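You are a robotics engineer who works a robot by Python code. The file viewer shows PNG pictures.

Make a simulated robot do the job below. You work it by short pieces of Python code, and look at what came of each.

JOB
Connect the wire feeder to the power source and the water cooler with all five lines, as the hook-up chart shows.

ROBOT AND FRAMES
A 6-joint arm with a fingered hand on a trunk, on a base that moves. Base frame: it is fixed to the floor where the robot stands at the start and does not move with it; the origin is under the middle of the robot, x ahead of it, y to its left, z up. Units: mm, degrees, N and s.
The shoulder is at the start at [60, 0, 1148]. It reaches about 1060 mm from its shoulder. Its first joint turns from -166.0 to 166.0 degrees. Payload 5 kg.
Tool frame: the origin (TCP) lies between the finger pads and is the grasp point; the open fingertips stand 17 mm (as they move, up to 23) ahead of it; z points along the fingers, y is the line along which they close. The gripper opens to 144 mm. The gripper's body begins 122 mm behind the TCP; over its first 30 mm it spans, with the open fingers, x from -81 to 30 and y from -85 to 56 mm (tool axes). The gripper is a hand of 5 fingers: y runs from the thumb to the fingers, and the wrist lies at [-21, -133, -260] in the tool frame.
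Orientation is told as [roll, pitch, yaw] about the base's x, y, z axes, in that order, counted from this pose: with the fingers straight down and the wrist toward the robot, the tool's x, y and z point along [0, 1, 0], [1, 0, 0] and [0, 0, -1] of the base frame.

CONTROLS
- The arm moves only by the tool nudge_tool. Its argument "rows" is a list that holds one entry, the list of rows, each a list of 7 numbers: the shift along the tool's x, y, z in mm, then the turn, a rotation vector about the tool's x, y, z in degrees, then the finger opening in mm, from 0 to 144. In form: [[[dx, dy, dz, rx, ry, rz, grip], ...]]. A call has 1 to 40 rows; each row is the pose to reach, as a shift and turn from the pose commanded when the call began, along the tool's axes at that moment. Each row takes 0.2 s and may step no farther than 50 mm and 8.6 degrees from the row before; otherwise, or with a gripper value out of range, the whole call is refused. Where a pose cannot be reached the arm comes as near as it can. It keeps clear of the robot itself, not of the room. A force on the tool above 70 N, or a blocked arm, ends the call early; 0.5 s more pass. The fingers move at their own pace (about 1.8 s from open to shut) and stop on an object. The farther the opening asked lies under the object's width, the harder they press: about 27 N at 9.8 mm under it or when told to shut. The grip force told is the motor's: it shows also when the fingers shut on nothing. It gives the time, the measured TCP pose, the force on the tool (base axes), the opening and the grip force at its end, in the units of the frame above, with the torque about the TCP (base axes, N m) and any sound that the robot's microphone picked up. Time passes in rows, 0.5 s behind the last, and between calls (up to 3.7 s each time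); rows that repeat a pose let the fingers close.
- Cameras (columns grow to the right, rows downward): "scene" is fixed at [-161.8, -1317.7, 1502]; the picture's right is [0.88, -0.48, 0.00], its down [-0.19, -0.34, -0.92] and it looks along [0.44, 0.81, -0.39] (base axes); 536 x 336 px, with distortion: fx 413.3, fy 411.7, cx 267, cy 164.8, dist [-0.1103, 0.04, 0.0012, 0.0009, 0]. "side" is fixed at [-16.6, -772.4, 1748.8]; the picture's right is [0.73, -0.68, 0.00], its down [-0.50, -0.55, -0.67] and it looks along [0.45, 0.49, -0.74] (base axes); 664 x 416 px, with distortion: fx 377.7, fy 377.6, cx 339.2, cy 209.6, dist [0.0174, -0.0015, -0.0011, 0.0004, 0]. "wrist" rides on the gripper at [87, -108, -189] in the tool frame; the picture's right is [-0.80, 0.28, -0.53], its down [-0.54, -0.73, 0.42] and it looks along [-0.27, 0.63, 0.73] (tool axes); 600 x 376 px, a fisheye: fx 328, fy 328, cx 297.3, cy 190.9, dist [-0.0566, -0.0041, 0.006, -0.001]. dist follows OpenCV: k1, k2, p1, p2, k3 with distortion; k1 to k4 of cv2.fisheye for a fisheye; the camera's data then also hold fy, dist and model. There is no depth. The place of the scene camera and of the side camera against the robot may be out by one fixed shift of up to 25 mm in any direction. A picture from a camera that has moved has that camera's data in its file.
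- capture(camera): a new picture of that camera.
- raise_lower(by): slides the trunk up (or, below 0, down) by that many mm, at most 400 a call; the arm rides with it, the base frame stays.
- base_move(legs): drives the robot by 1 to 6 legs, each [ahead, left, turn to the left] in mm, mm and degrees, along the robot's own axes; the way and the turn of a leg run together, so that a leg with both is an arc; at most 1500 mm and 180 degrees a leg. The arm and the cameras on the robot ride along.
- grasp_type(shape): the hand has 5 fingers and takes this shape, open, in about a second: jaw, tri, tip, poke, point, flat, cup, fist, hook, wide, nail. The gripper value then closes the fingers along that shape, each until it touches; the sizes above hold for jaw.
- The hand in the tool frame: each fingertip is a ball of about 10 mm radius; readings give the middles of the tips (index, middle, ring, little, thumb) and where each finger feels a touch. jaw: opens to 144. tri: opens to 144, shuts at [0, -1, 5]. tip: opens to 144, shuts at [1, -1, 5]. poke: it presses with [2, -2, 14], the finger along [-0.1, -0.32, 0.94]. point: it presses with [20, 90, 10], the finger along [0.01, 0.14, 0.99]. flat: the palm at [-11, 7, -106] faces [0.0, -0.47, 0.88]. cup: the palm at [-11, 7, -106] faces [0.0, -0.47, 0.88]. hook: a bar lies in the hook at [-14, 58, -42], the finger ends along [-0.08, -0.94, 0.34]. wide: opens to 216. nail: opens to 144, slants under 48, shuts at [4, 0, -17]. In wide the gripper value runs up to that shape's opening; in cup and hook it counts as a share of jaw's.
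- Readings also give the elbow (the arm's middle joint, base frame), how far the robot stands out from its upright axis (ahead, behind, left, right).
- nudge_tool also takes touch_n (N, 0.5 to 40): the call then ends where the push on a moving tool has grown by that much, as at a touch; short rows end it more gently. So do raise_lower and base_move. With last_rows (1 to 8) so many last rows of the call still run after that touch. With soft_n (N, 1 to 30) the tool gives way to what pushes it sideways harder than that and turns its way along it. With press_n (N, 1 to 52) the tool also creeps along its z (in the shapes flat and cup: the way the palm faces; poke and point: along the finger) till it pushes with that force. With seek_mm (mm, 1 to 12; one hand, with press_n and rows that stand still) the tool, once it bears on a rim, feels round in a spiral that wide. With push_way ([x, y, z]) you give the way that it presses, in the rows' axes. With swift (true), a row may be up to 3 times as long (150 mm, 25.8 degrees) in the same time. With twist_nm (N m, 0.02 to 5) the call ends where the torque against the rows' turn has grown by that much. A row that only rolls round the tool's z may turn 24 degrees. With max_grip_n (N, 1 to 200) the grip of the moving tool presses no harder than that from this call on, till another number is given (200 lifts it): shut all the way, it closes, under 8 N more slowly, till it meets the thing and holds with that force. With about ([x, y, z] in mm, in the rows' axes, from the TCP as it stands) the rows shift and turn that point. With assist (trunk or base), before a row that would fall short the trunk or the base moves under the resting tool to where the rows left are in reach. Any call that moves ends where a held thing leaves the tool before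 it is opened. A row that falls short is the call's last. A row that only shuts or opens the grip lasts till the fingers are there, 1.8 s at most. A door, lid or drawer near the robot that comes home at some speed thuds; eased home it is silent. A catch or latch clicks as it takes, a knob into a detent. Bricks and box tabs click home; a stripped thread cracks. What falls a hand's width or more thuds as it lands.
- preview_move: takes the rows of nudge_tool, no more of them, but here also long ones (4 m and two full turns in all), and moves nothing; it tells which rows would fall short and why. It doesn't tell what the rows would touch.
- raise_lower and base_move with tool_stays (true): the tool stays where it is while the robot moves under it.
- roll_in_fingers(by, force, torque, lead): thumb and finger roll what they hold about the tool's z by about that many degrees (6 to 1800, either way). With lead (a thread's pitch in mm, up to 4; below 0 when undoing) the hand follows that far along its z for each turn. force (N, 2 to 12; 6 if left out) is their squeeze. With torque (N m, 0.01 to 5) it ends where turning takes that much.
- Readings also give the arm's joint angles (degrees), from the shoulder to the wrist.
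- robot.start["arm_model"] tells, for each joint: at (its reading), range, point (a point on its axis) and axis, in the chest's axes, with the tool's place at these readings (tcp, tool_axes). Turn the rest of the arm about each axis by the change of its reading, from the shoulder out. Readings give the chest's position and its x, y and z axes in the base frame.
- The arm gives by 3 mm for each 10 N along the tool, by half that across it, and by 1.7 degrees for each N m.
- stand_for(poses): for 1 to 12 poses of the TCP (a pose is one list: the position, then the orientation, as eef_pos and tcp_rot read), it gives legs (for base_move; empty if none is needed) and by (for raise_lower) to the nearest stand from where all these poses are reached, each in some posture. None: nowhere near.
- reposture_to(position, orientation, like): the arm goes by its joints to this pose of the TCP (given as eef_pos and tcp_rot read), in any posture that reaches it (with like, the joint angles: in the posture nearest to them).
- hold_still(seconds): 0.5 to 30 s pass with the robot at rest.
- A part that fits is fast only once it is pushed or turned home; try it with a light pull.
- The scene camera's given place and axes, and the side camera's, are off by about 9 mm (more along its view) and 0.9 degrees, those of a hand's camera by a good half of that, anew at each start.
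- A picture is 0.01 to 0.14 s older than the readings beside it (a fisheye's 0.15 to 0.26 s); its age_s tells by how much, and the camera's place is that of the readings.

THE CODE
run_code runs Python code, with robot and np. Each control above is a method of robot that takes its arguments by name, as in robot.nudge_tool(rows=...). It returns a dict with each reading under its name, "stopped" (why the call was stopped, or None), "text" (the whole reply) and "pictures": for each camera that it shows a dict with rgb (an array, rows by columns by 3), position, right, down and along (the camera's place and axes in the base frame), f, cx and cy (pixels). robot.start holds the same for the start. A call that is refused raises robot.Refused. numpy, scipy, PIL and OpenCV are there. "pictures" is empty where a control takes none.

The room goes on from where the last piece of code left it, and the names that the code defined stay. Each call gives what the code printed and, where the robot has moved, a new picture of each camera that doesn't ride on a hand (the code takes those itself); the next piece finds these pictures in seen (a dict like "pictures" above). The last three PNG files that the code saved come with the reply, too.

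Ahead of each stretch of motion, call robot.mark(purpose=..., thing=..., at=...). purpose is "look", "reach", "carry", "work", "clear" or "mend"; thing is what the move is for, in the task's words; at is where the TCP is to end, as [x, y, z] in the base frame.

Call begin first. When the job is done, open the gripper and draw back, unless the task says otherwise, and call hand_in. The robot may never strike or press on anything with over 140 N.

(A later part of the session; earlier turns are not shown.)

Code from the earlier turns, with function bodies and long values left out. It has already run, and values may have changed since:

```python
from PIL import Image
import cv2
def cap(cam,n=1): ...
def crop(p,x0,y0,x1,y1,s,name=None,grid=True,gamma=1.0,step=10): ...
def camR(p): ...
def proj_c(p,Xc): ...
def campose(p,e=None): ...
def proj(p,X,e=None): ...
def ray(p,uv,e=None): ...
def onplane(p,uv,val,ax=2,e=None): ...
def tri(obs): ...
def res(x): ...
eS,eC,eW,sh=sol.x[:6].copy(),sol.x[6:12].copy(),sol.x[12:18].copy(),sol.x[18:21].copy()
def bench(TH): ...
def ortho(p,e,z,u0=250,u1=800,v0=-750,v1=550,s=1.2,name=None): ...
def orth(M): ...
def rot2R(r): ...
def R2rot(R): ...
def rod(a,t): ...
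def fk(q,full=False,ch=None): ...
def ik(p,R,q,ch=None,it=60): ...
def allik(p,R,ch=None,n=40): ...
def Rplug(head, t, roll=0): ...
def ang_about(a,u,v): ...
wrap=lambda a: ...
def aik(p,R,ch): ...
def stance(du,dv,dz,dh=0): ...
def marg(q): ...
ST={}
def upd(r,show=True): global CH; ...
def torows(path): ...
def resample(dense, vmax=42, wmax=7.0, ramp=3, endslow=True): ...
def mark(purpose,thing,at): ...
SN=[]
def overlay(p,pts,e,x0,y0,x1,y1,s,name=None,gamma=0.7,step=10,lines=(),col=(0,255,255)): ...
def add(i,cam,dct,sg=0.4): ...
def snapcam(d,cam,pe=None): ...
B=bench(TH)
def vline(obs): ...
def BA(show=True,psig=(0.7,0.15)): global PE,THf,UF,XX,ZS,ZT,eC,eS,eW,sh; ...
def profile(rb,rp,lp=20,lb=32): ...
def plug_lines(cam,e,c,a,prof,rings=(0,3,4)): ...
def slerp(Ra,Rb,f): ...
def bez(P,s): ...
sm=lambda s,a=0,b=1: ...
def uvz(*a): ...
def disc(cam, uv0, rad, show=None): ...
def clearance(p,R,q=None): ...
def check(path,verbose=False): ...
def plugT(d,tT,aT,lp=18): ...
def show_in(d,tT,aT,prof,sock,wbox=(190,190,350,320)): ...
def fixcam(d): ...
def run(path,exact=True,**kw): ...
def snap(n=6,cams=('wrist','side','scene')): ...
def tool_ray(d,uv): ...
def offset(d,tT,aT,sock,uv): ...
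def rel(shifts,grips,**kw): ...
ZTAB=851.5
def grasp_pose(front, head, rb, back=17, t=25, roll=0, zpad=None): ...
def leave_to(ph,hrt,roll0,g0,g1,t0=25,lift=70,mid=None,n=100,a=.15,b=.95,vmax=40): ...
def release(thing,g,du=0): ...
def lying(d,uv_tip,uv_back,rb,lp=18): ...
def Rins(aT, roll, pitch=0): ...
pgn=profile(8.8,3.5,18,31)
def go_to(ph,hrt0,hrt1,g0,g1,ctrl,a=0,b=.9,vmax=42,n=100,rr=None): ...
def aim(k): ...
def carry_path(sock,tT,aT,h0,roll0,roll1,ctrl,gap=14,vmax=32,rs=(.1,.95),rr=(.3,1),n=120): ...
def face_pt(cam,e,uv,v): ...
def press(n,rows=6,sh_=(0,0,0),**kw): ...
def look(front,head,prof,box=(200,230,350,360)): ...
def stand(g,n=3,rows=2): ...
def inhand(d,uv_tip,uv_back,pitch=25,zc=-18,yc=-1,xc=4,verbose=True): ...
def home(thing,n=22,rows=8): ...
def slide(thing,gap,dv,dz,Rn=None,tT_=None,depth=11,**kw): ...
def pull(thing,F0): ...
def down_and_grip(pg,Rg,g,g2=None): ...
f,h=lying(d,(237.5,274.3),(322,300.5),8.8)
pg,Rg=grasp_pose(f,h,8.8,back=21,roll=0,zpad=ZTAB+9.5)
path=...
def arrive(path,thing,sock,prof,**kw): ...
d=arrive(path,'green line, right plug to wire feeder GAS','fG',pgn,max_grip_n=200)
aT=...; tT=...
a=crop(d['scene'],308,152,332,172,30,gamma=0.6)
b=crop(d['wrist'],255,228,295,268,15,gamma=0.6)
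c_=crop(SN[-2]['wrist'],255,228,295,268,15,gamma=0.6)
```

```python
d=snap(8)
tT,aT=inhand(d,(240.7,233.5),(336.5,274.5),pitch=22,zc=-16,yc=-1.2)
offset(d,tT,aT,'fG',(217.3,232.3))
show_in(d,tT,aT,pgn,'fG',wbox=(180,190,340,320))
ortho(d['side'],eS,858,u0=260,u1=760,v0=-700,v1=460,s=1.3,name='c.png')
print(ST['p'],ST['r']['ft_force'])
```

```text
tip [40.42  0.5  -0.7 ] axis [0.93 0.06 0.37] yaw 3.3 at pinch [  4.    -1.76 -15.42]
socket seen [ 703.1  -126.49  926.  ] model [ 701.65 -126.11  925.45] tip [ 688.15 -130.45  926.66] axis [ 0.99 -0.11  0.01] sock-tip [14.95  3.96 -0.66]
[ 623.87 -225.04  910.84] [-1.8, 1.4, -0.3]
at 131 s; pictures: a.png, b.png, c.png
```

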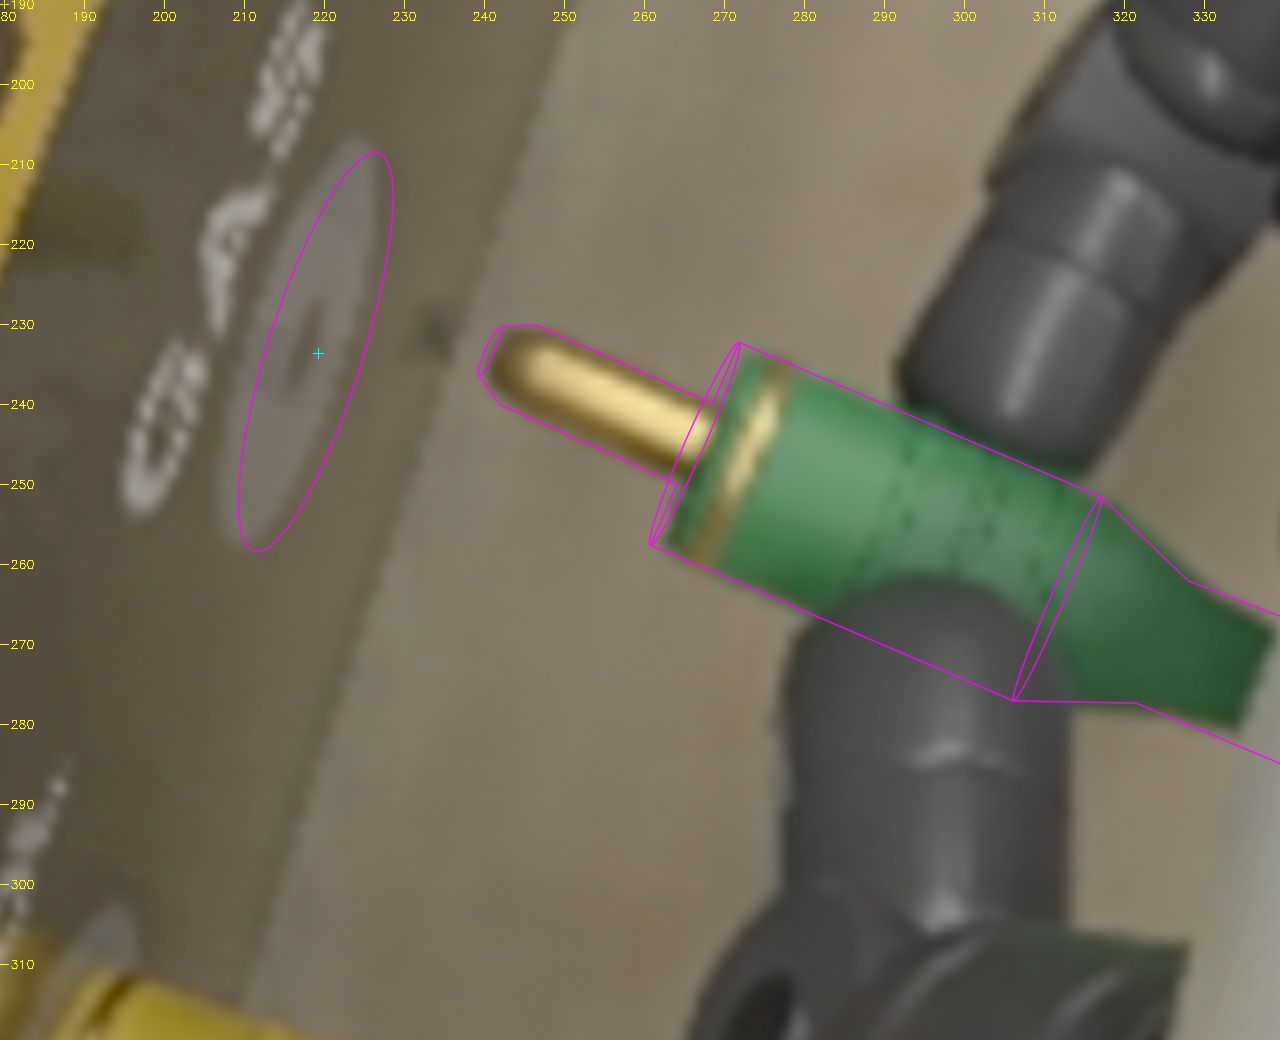

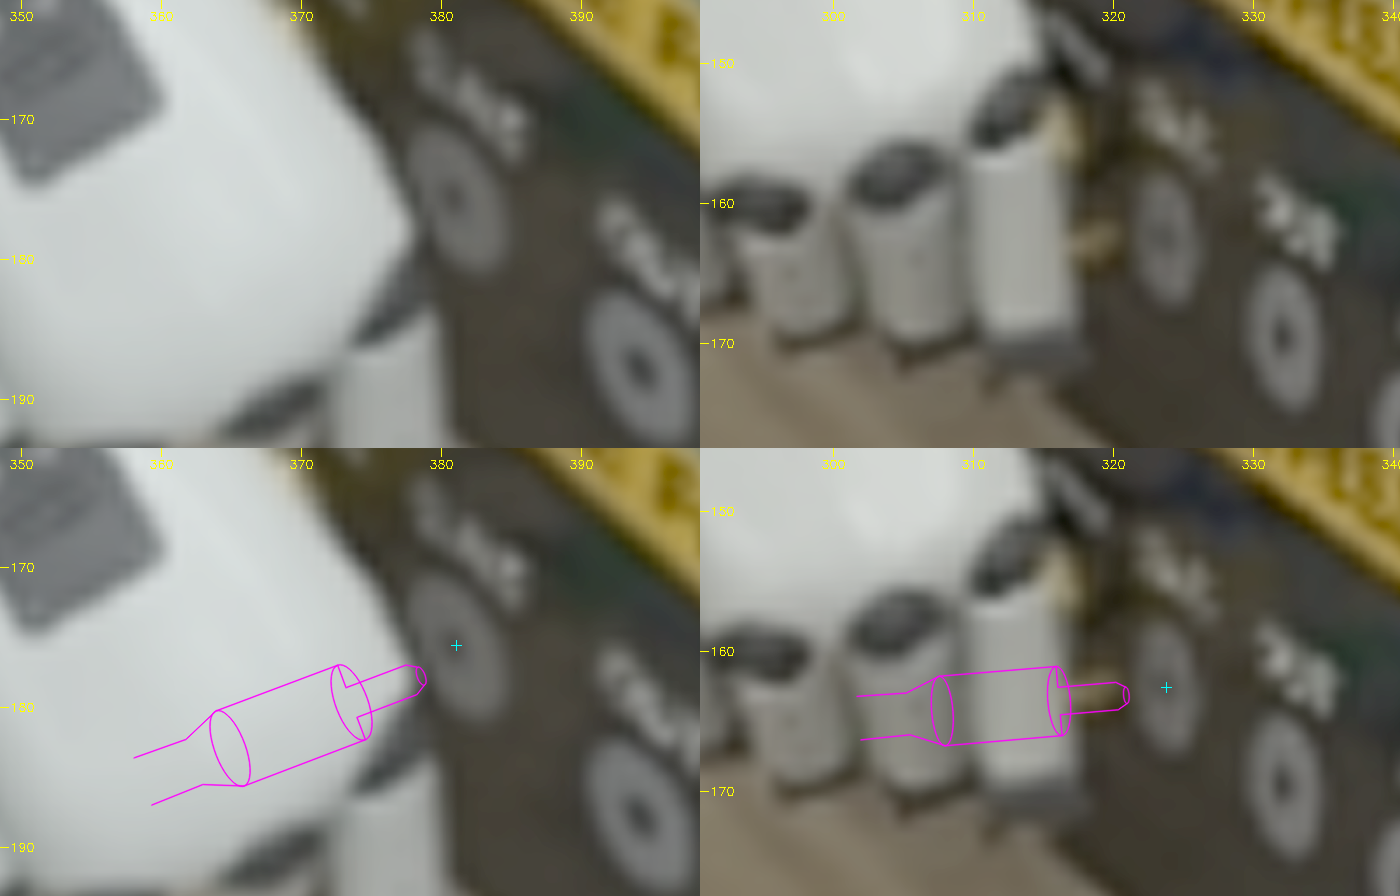

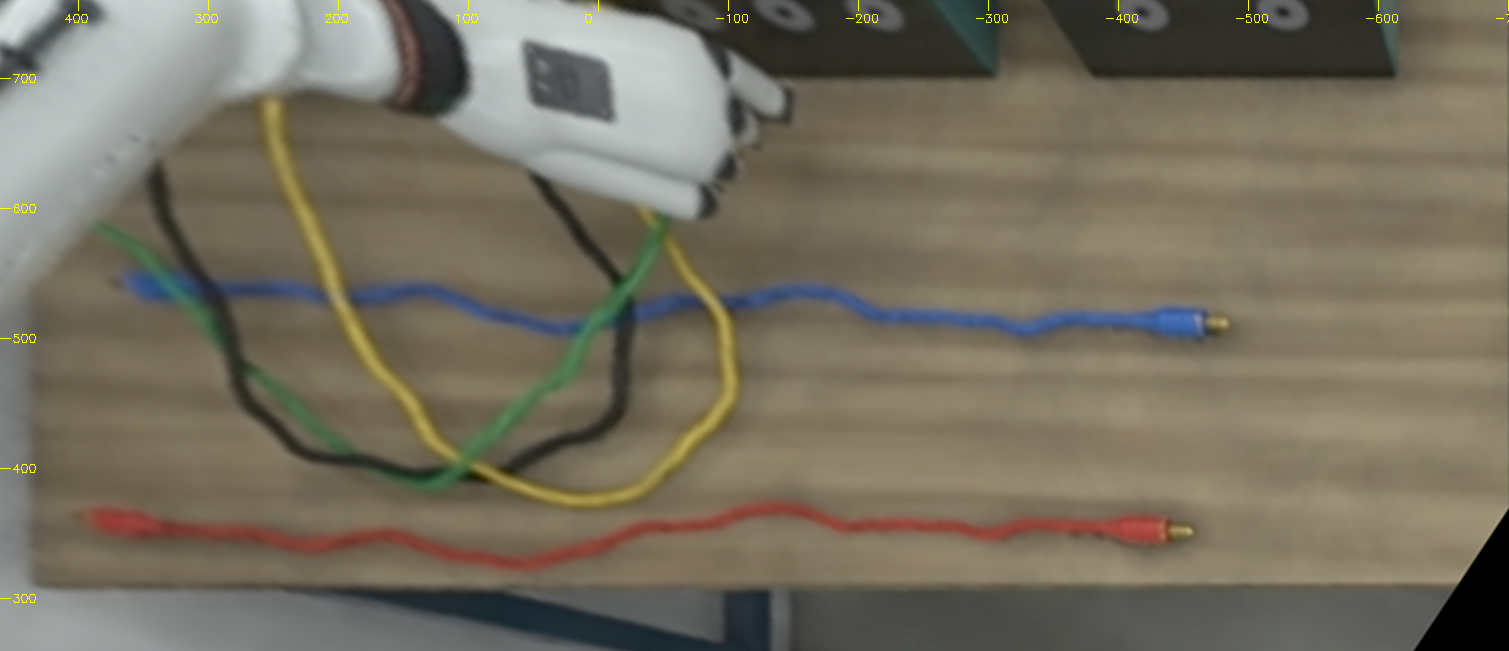

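```python
Rn=Rins(aT,20)
ok=slide('green line, right plug into wire feeder GAS',15,4.0,-0.8,Rn,tT,depth=12,max_grip_n=200)
if ok:
    home('green line, right plug',22,8)
else:
    d=snap(8); show_in(d,tT,aT,pgn,'fG',wbox=(180,190,340,320))
```

```text
t 132.7 uvz [ 666.82 -123.48  909.9 ] q [ 20.   9. 103. -33.  54.  83.] F(uvz) [-3.71  1.02 -1.  ] M [-0.07 -0.08 -0.1 ] w 10.8 gf 27.5 chestz 947.8 STOP stopped in row 7: the force on the tool changed by as much as was asked; the commanded pose now lies on the row's line, as far along as the tool got
    {'touch': [[3.3, 6.7, -14.9], None, None, None, [2.1, -10.1, -16.6]], "joints allow a turn about the tool's z of": [160.0, -30.0], 'stopped in row 7': "the force on the tool changed by as much as was asked; the commanded pose now lies on the row's line, as far along as the tool got"}
    read-aim [-11.15  -0.91  -0.56]
    depth 0.8 NOT IN [4.2, 13.9, -15.6] [3.7, -18.2, -18.6]
at 133 s; pictures: scene, side, a.png, b.png
```

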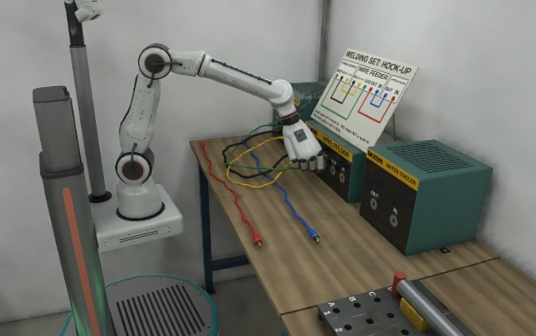

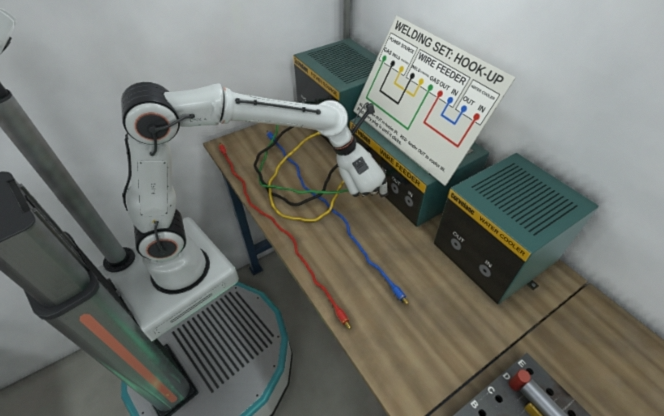

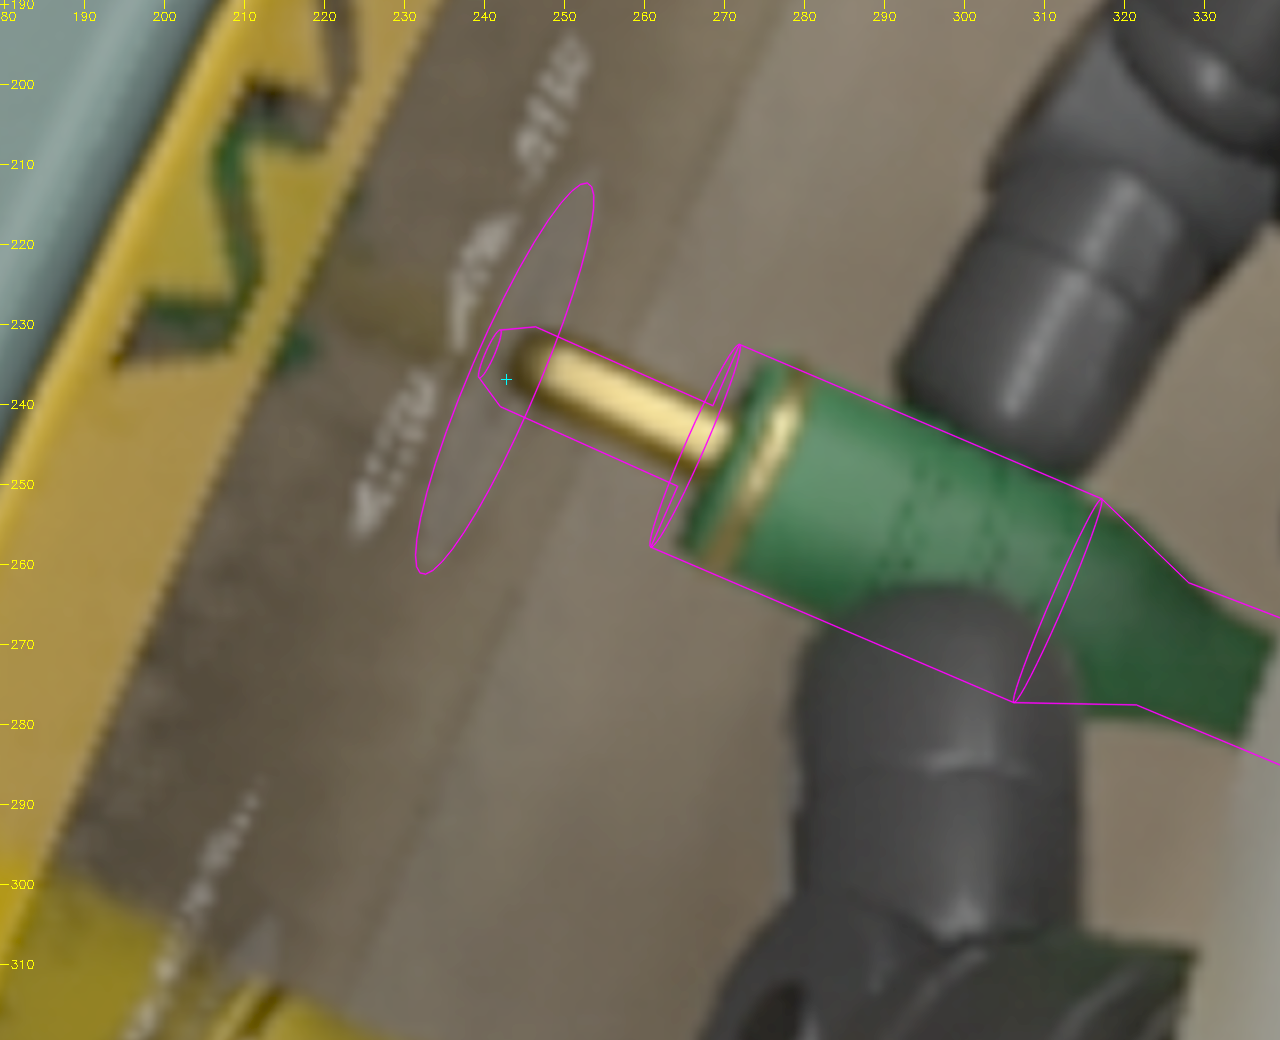

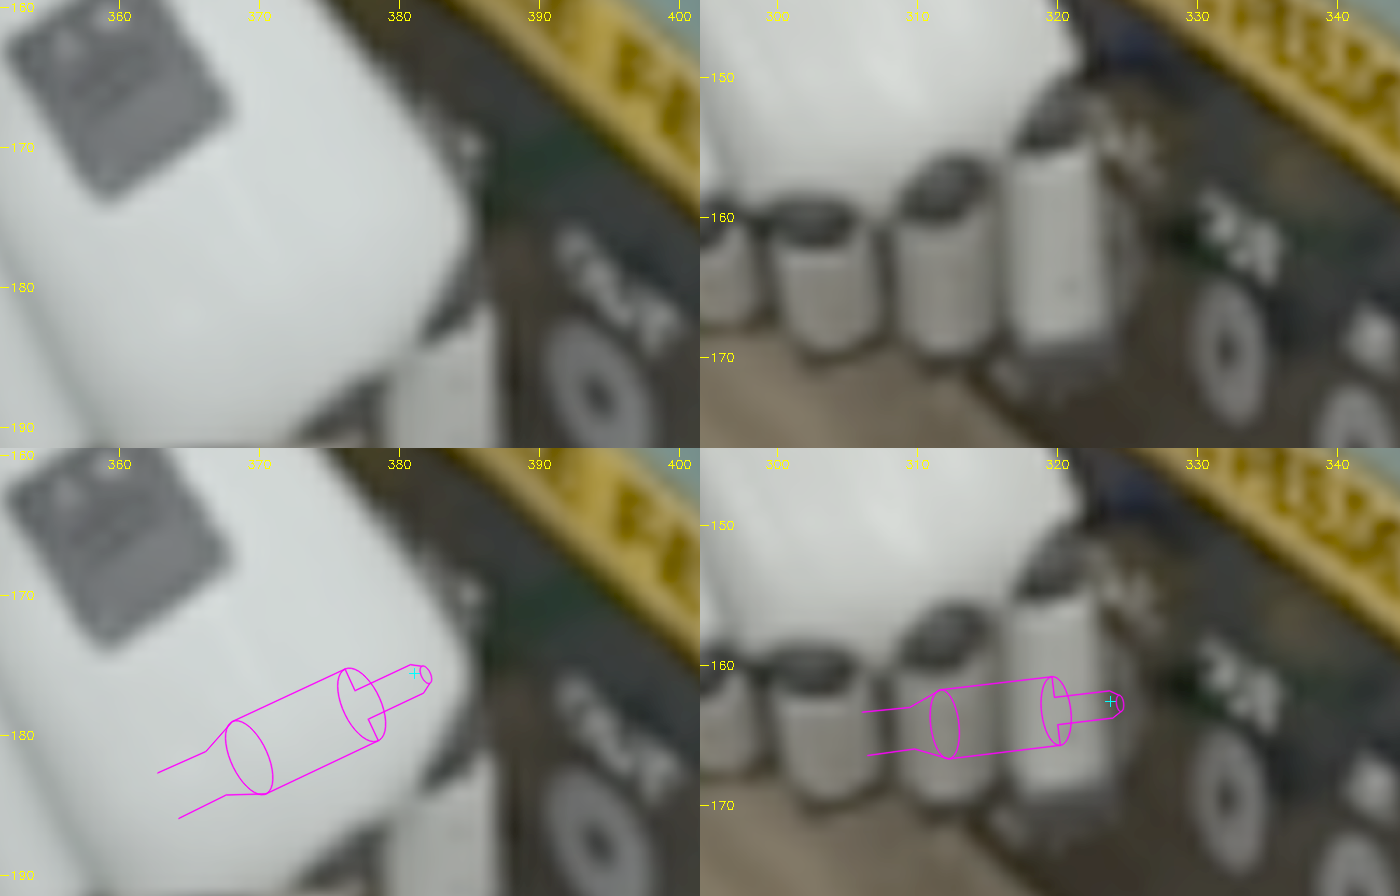

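```python
d=snap(20)
im=d['wrist']['rgb'].astype(np.float32)
sub=im[205:268,222:285]
s=np.clip((sub-30)/(90-30),0,1)**0.8*255
big=cv2.resize(s,None,fx=16,fy=16,interpolation=cv2.INTER_CUBIC)
Image.fromarray(np.clip(big,0,255).astype(np.uint8)).save('a.png')
print(sub.mean(),sub.min(), ST['r']['ft_force'])
print(pgn)
```

```text
64.19425 6.0 [-3.5, 1.6, -1.0]
[(18, 2.1), (15.5, 3.5), (0.01, 3.5), (0, 8.8), (-31, 8.8), (-40, 5.28), (-53, 5.5)]
at 133 s; pictures: a.png
```

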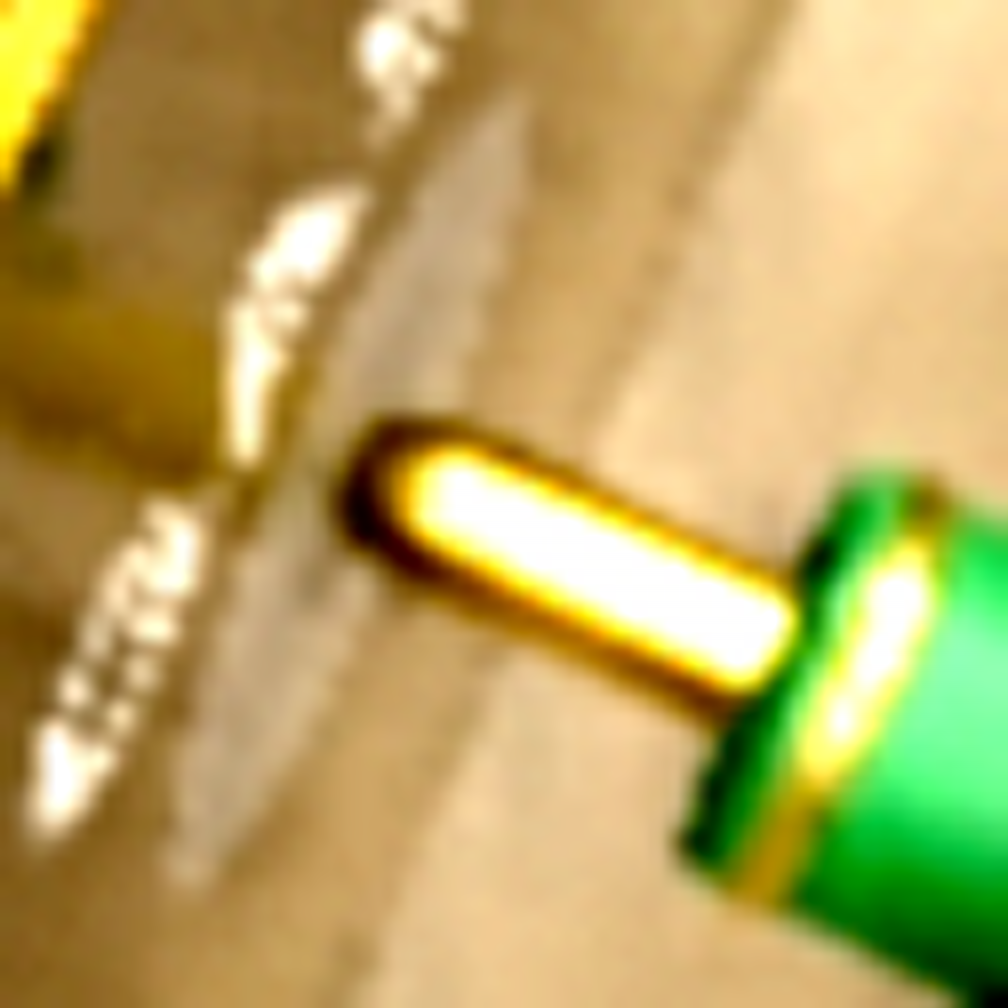

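```python
p0,Ra=ST['p'].copy(),ST['R'].copy()
path=[(p0+uvz(*s),Ra,0) for s in [(-1.5,-0.1,-1.3),(-1,-0.3,-2.6),(2.5,-0.3,-2.6),(6,-0.3,-2.6),(9.5,-0.3,-2.6),(13,-0.3,-2.6)]]
mark('mend','green line, right plug into wire feeder GAS',path[-1][0]+uvz(6,0,0))
r=run(path,touch_n=10,exact=False,max_grip_n=200); adv=((np.array(r['eef_pos'])-p0)@B); print('advance',adv)
d=snap(8); show_in(d,tT,aT,pgn,'fG',wbox=(190,190,350,320))
```

```text
t 134.6 uvz [ 672.86 -122.6   907.3 ] q [ 20.  10. 102. -33.  54.  83.] F(uvz) [-3.85  2.52  0.8 ] M [-0.03 -0.09 -0.06] w 10.8 gf 26.9 chestz 947.8 STOP stopped in row 6: the force on the tool changed by as much as was asked; the commanded pose now lies on the row's line, as far along as the tool got
    {'touch': [[3.9, 7.4, -15.1], None, None, None, [1.9, -10.2, -17.4]], "joints allow a turn about the tool's z of": [160.0, -30.0], 'stopped in row 6': "the force on the tool changed by as much as was asked; the commanded pose now lies on the row's line, as far along as the tool got"}
    read-aim [-6.71  0.65  0.14]
advance [ 6.29  0.35 -2.46]
at 135 s; pictures: scene, side, a.png, b.png
```

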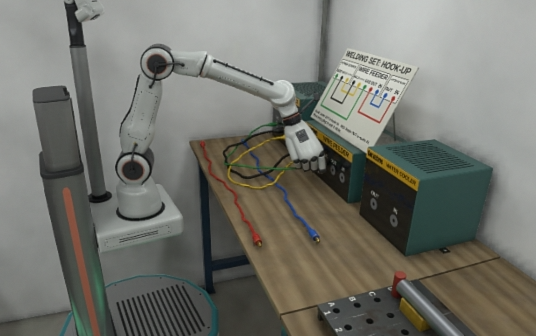

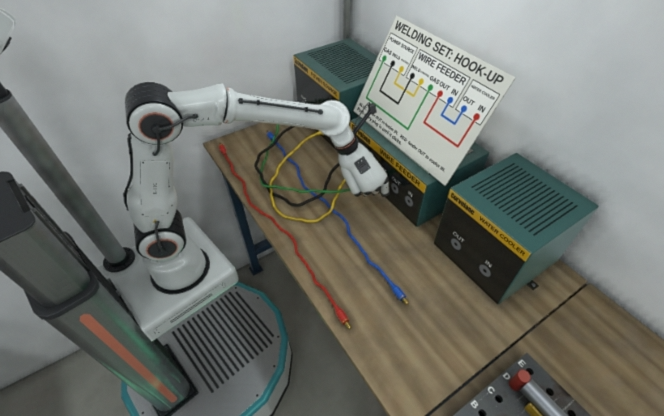

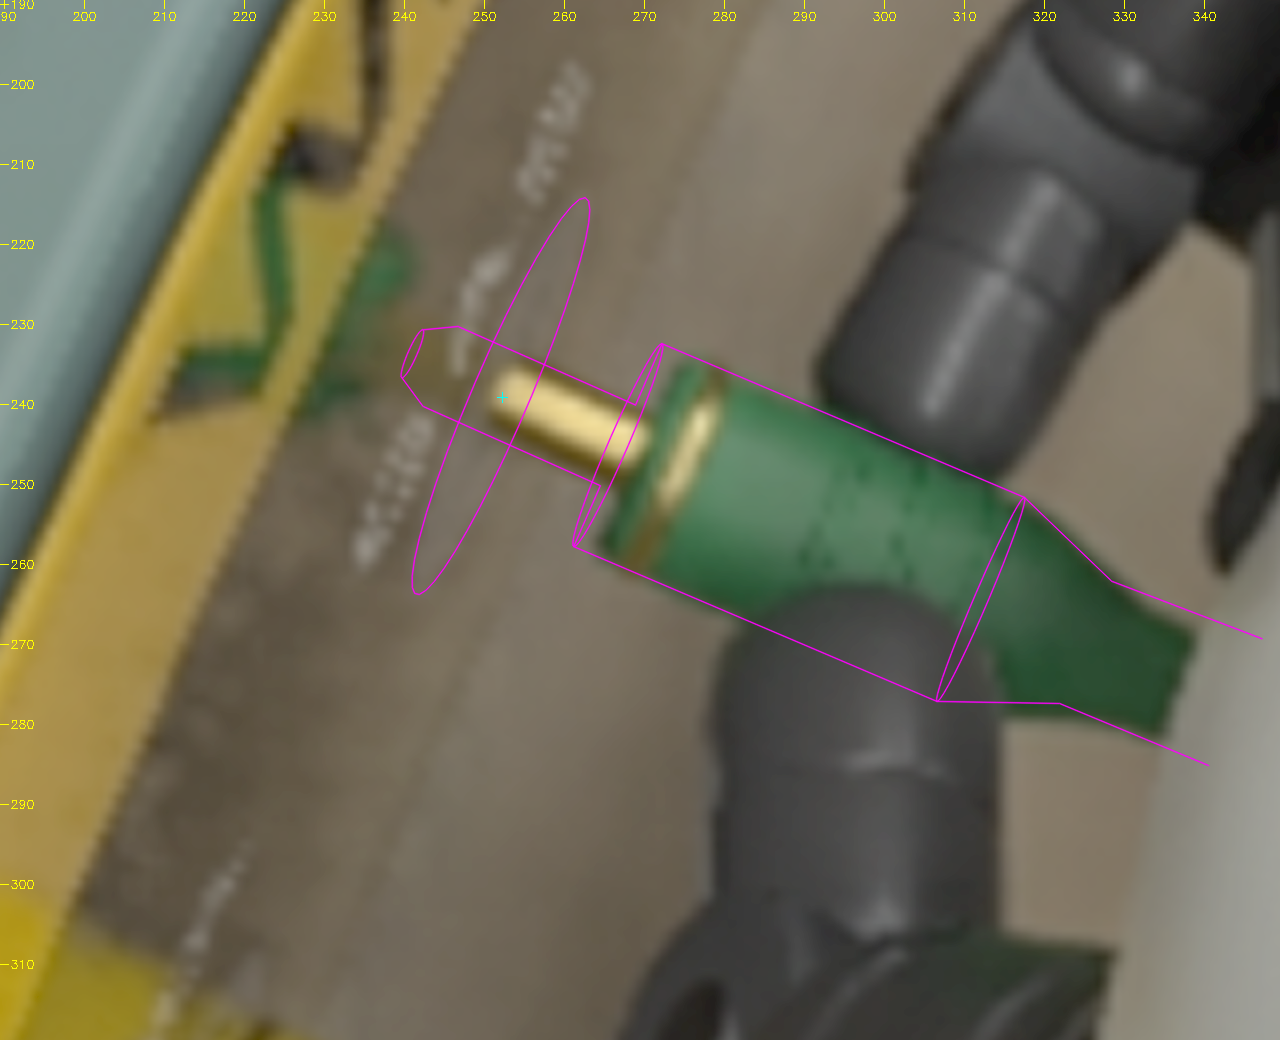

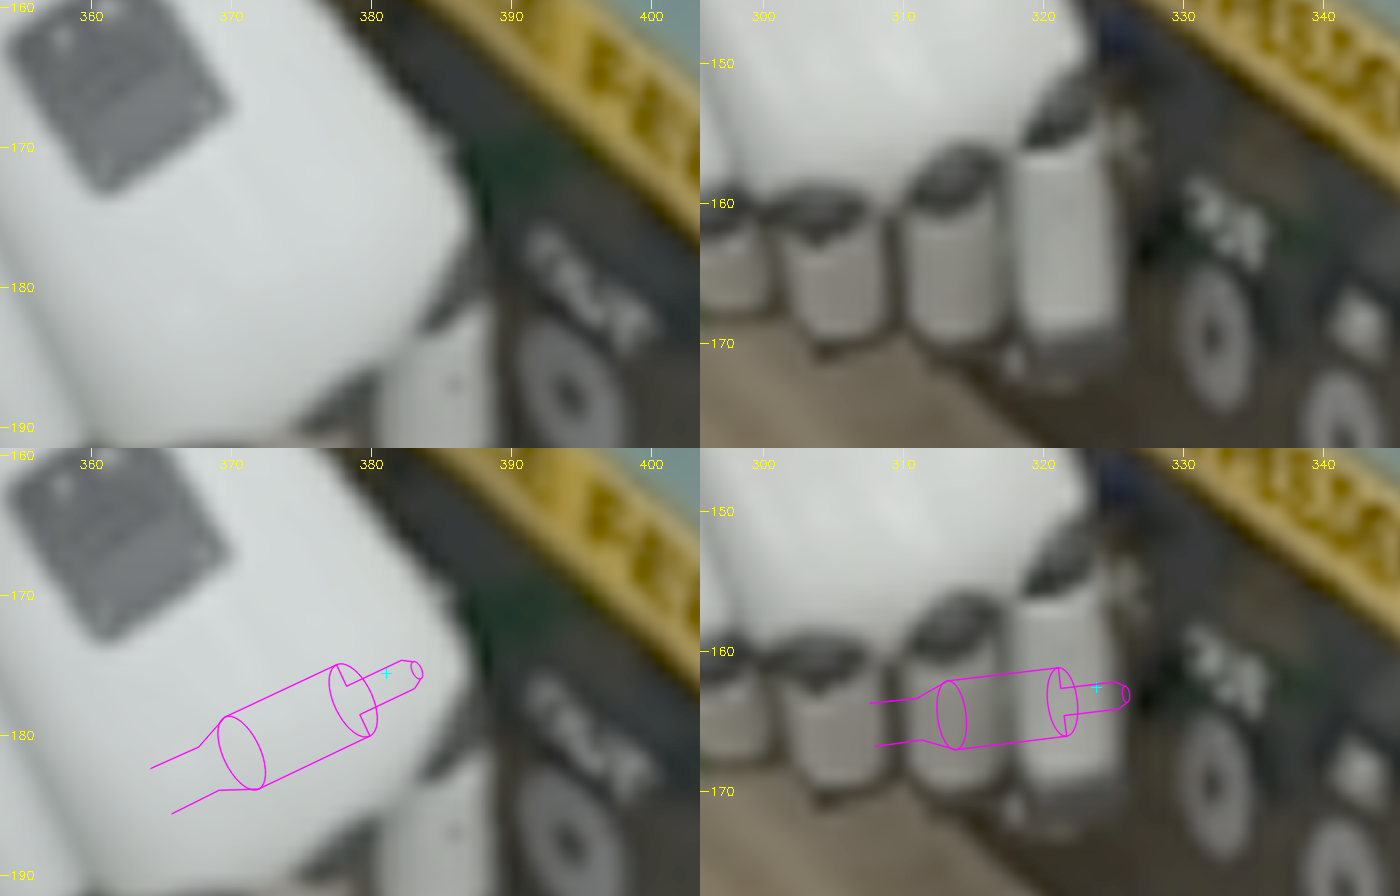

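```python
print({k:int(v) for k,v in clearance(ST['p']+uvz(13,0,0),ST['R'],ST['q']).items()})
mark('work','green line, right plug: press home in wire feeder GAS',ST['p']+uvz(12,0,0))
home('green line, right plug',22,9)
```

```text
{'power': 186, 'feeder': 10, 'cooler': 158, 'wall': 425, 'fixture': 493, 'chart': 64, 'table': 57}
t 136.5 uvz [ 678.08 -122.97  908.7 ] q [ 20.  12. 100. -33.  55.  83.] F(uvz) [-17.39   3.56   2.9 ] M [-0.03 -0.21 -0.26] w 11.8 gf 27.1 chestz 947.7  
    {'mean force': [-13.97, 4.64, 1.61], 'touch': [[5.1, 7.1, -16.1], None, None, None, [0.6, -10.2, -17.8]], "joints allow a turn about the tool's z of": [160.0, -40.0]}
    moved [ 5.2  -0.4   1.31] [4.6, 14.3, -16.9] [2.4, -17.5, -19.3]
at 137 s; pictures: scene, side, a.png, b.png
```

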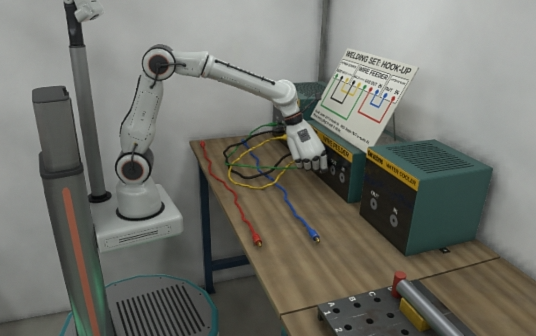

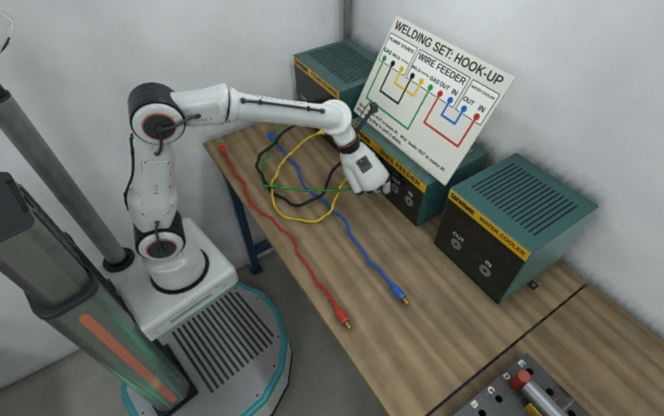

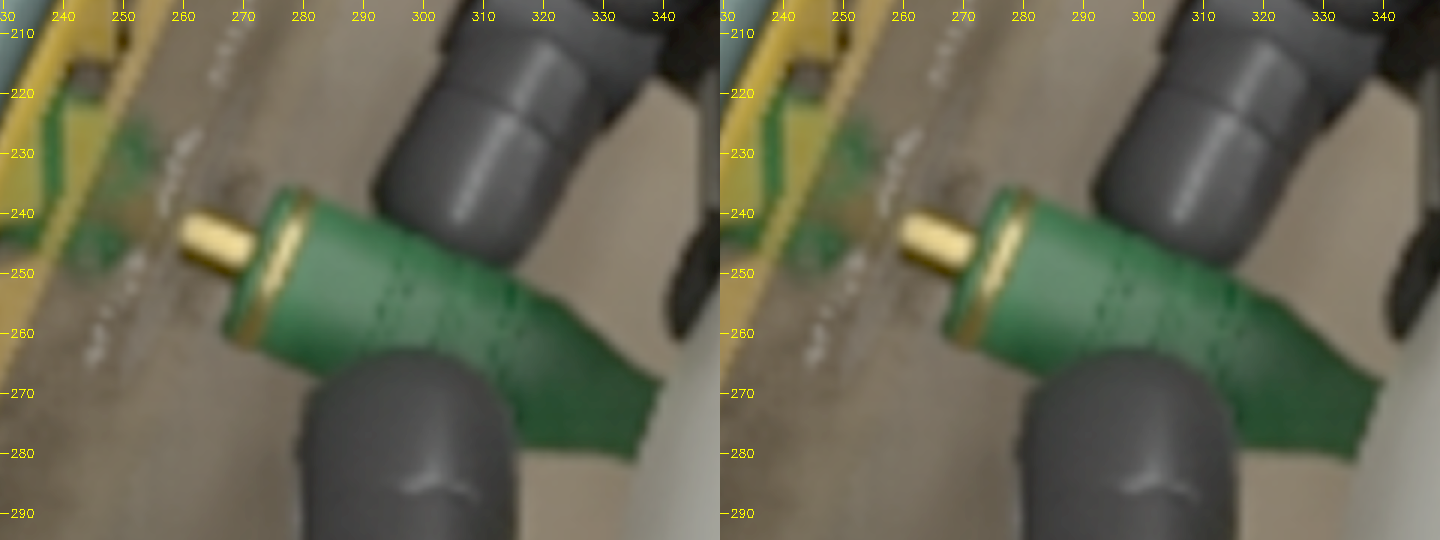

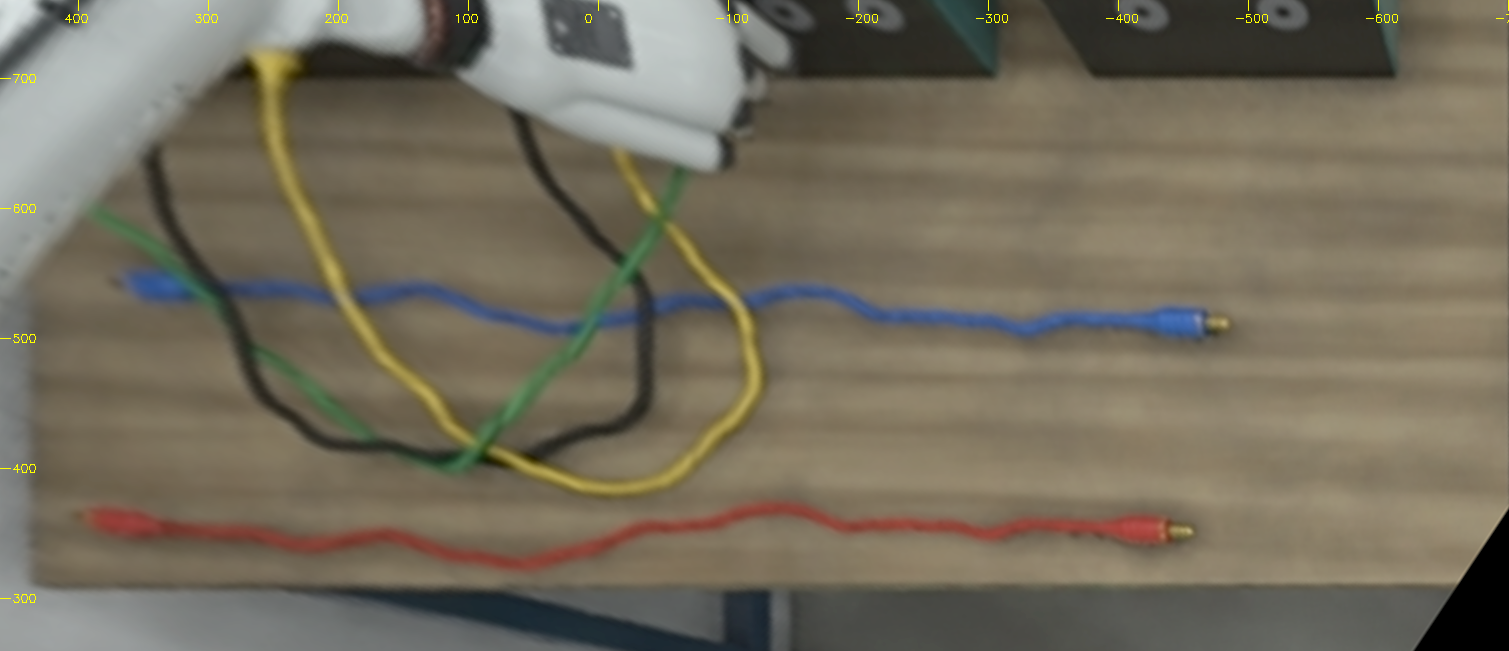

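```python
mark('work','green line, right plug: press home in wire feeder GAS',ST['p']+uvz(8,0.8,0.6))
r=press(24,rows=8,sh_=(0,0.8,0.6)); d=snap(); a=crop(d['wrist'],230,205,350,295,6,gamma=0.6); b=a
if 'heard' in r:
    r=pull('green line, right plug',-(np.array(r['ft_force'])@B)[0]); d=snap(); b=crop(d['wrist'],230,205,350,295,6,gamma=0.6)
Image.fromarray(np.hstack([a,b])).save('a.png')
```

```text
t 138.5 uvz [ 682.85 -122.4   910.6 ] q [ 20.  12.  99. -33.  55.  83.] F(uvz) [-23.33  -0.44   4.6 ] M [-0.   -0.3  -0.32] w 12.3 gf 27.4 chestz 947.7  
    {'mean force': [-20.83, 4.0, 2.62], 'touch': [[4.0, 6.8, -16.2], None, None, None, [-1.4, -10.2, -17.9]], "joints allow a turn about the tool's z of": [160.0, -40.0]}
    moved [4.22 0.93 2.01] [4.6, 14.3, -16.9] [-0.2, -18.3, -20.1]
at 139 s; pictures: scene, side, a.png
```

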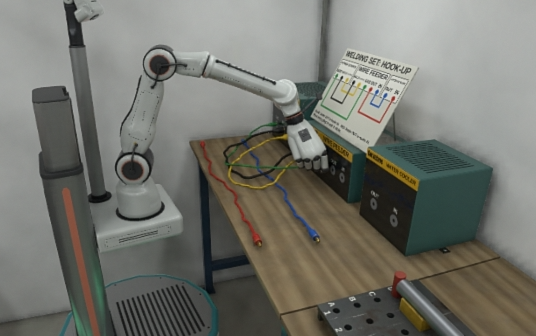

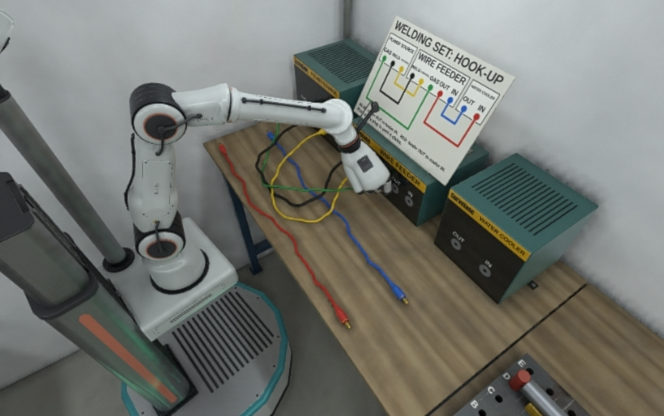

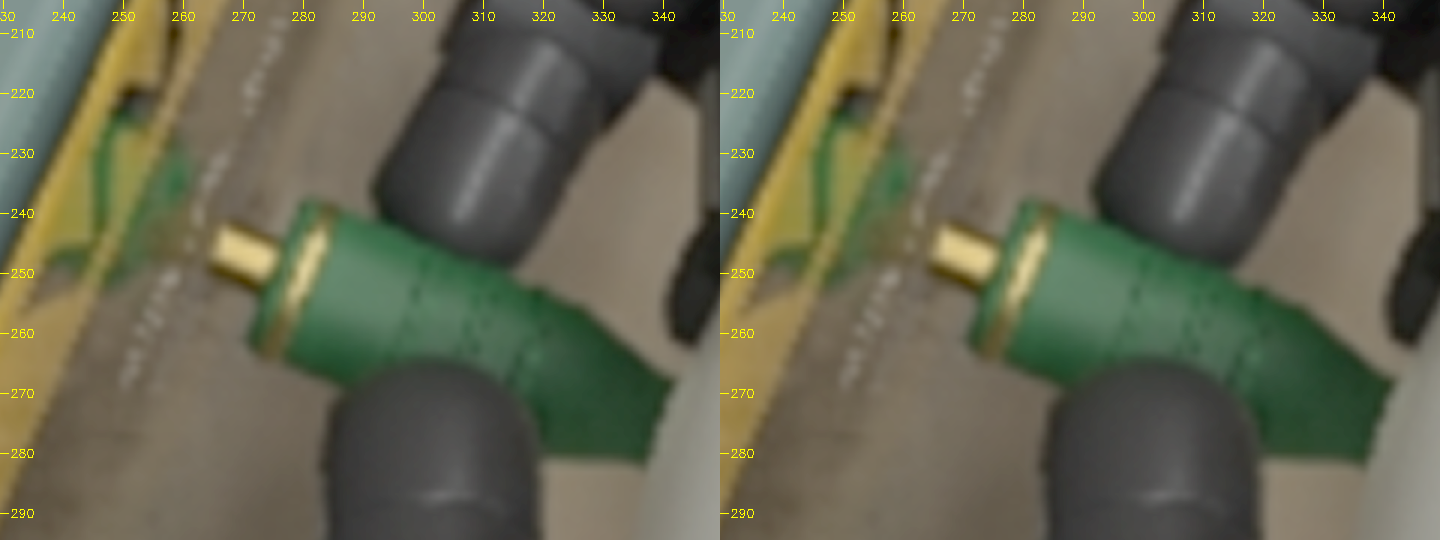

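```python
def press2(n,shifts,**kw):
    p0=ST['p'].copy(); way=(ST['R'].T@B[:,0]).round(4).tolist()
    rows=[(ST['R'].T@uvz(*s)).round(2).tolist()+[0,0,0,0] for s in shifts]
    r=upd(robot.nudge_tool(rows=[rows],press_n=n,push_way=way,**kw)); ST['P']=0.5
    print('    moved',(ST['p']-p0)@B, r['fingertips'][0],r['fingertips'][4]); return r
def mouth(r,sock):
    F=np.array(r['ft_force']); M=np.array(r['ft_torque']) if 'ft_torque' in r else None
    return ((M-np.cross((aim(sock)-ST['p'])/1000,F))@B).round(2)
mark('mend','green line, right plug: straighten and press home',ST['p']+uvz(7,2.2,1.5))
r=press2(19,[(0,2.2*f,1.5*f) for f in (.25,.5,.75,1,1,1,1)]); d=snap(); a=crop(d['wrist'],230,205,350,295,6,gamma=0.6); b=a
print(r.keys())
if 'heard' in r:
    r=pull('green line, right plug',-(np.array(r['ft_force'])@B)[0]); d=snap(); b=crop(d['wrist'],230,205,350,295,6,gamma=0.6)
Image.fromarray(np.hstack([a,b])).save('a.png')
```

```text
t 140.1 uvz [ 683.43 -122.2   909.2 ] q [ 20.  12.  99. -33.  55.  83.] F(uvz) [-18.6   -1.49   0.5 ] M [ 0.01 -0.23 -0.26] w 12.1 gf 27.1 chestz 947.7  
    {'mean force': [-18.64, 0.35, 0.57], 'touch': [[3.7, 6.6, -15.9], None, None, None, [-0.3, -11.2, -18.1]], "joints allow a turn about the tool's z of": [160.0, -40.0]}
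    moved [ 0.54  0.2  -1.24] [4.6, 14.3, -16.9] [-0.2, -18.3, -20.1]
dict_keys(['stopped', 'text', 'time_s', 'eef_pos', 'tcp_rot', 'ft_force', 'mean force', 'moment', 'grip_width', 'grasp_force', 'shape', 'fingertips', 'touch', 'joint angles', 'elbow', "joints allow a turn about the tool's z of", 'trunk travel left (down, up)', 'robot x, y, heading', 'stands out', 'chest position', 'chest axes', 'pictures'])
at 140 s; pictures: scene, side, a.png
```

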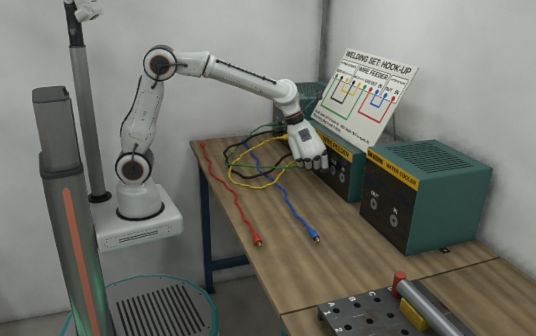

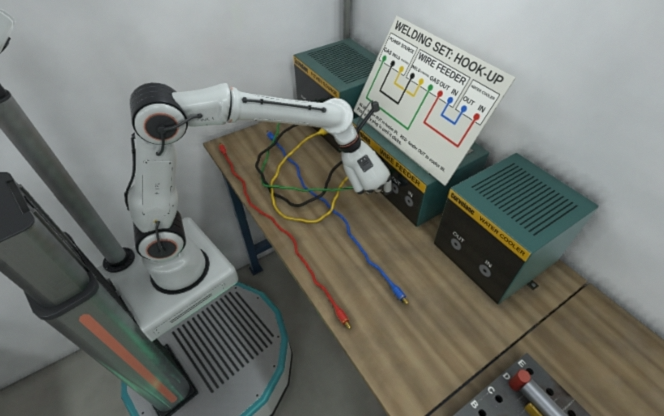

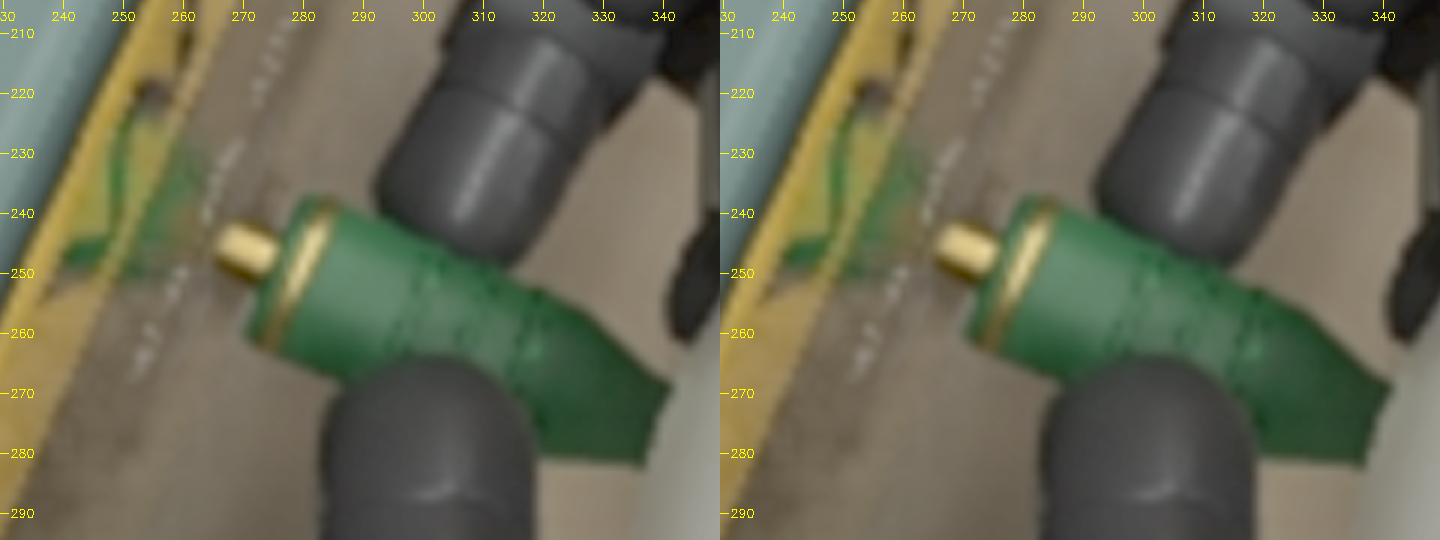

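```python
mark('work','green line, right plug: press home in wire feeder GAS',ST['p']+uvz(7,1,1))
r=press2(25,[(0,1.2*f,1.0*f) for f in (.4,.8,1,1,1,1,1)]); d=snap(); a=crop(d['wrist'],230,205,350,295,6,gamma=0.6); b=a
if 'heard' in r:
    r=pull('green line, right plug',-(np.array(r['ft_force'])@B)[0]); d=snap(); b=crop(d['wrist'],230,205,350,295,6,gamma=0.6)
Image.fromarray(np.hstack([a,b])).save('a.png')
```

```text
t 141.9 uvz [ 686.85 -122.06  911.1 ] q [ 20.  13.  98. -33.  56.  83.] F(uvz) [-18.26  -6.1    0.1 ] M [ 0.06 -0.14 -0.28] w 12.1 gf 26.9 chestz 946.1  
    {'mean force': [-20.2, -2.07, 0.67], 'touch': [[5.0, 7.9, -16.2], None, None, None, [-1.1, -8.7, -17.8]], "joints allow a turn about the tool's z of": [160.0, -40.0], 'heard': 'snap'}
    moved [3.44 0.1  1.74] [3.4, 13.5, -17.1] [0.4, -17.2, -20.2]
t 142.8 uvz [ 684.85 -120.96  911.6 ] q [ 20.  12.  99. -33.  55.  83.] F(uvz) [ 8.25 -7.17 -0.5 ] M [0.06 0.17 0.  ] w 11.2 gf 27.3 chestz 946.8  
    {'touch': [[4.7, 8.0, -15.4], None, None, None, [0.8, -9.0, -16.6]], "joints allow a turn about the tool's z of": [160.0, -40.0]}
    moved [-2.41  0.6   0.59]
at 143 s; pictures: scene, side, a.png
```

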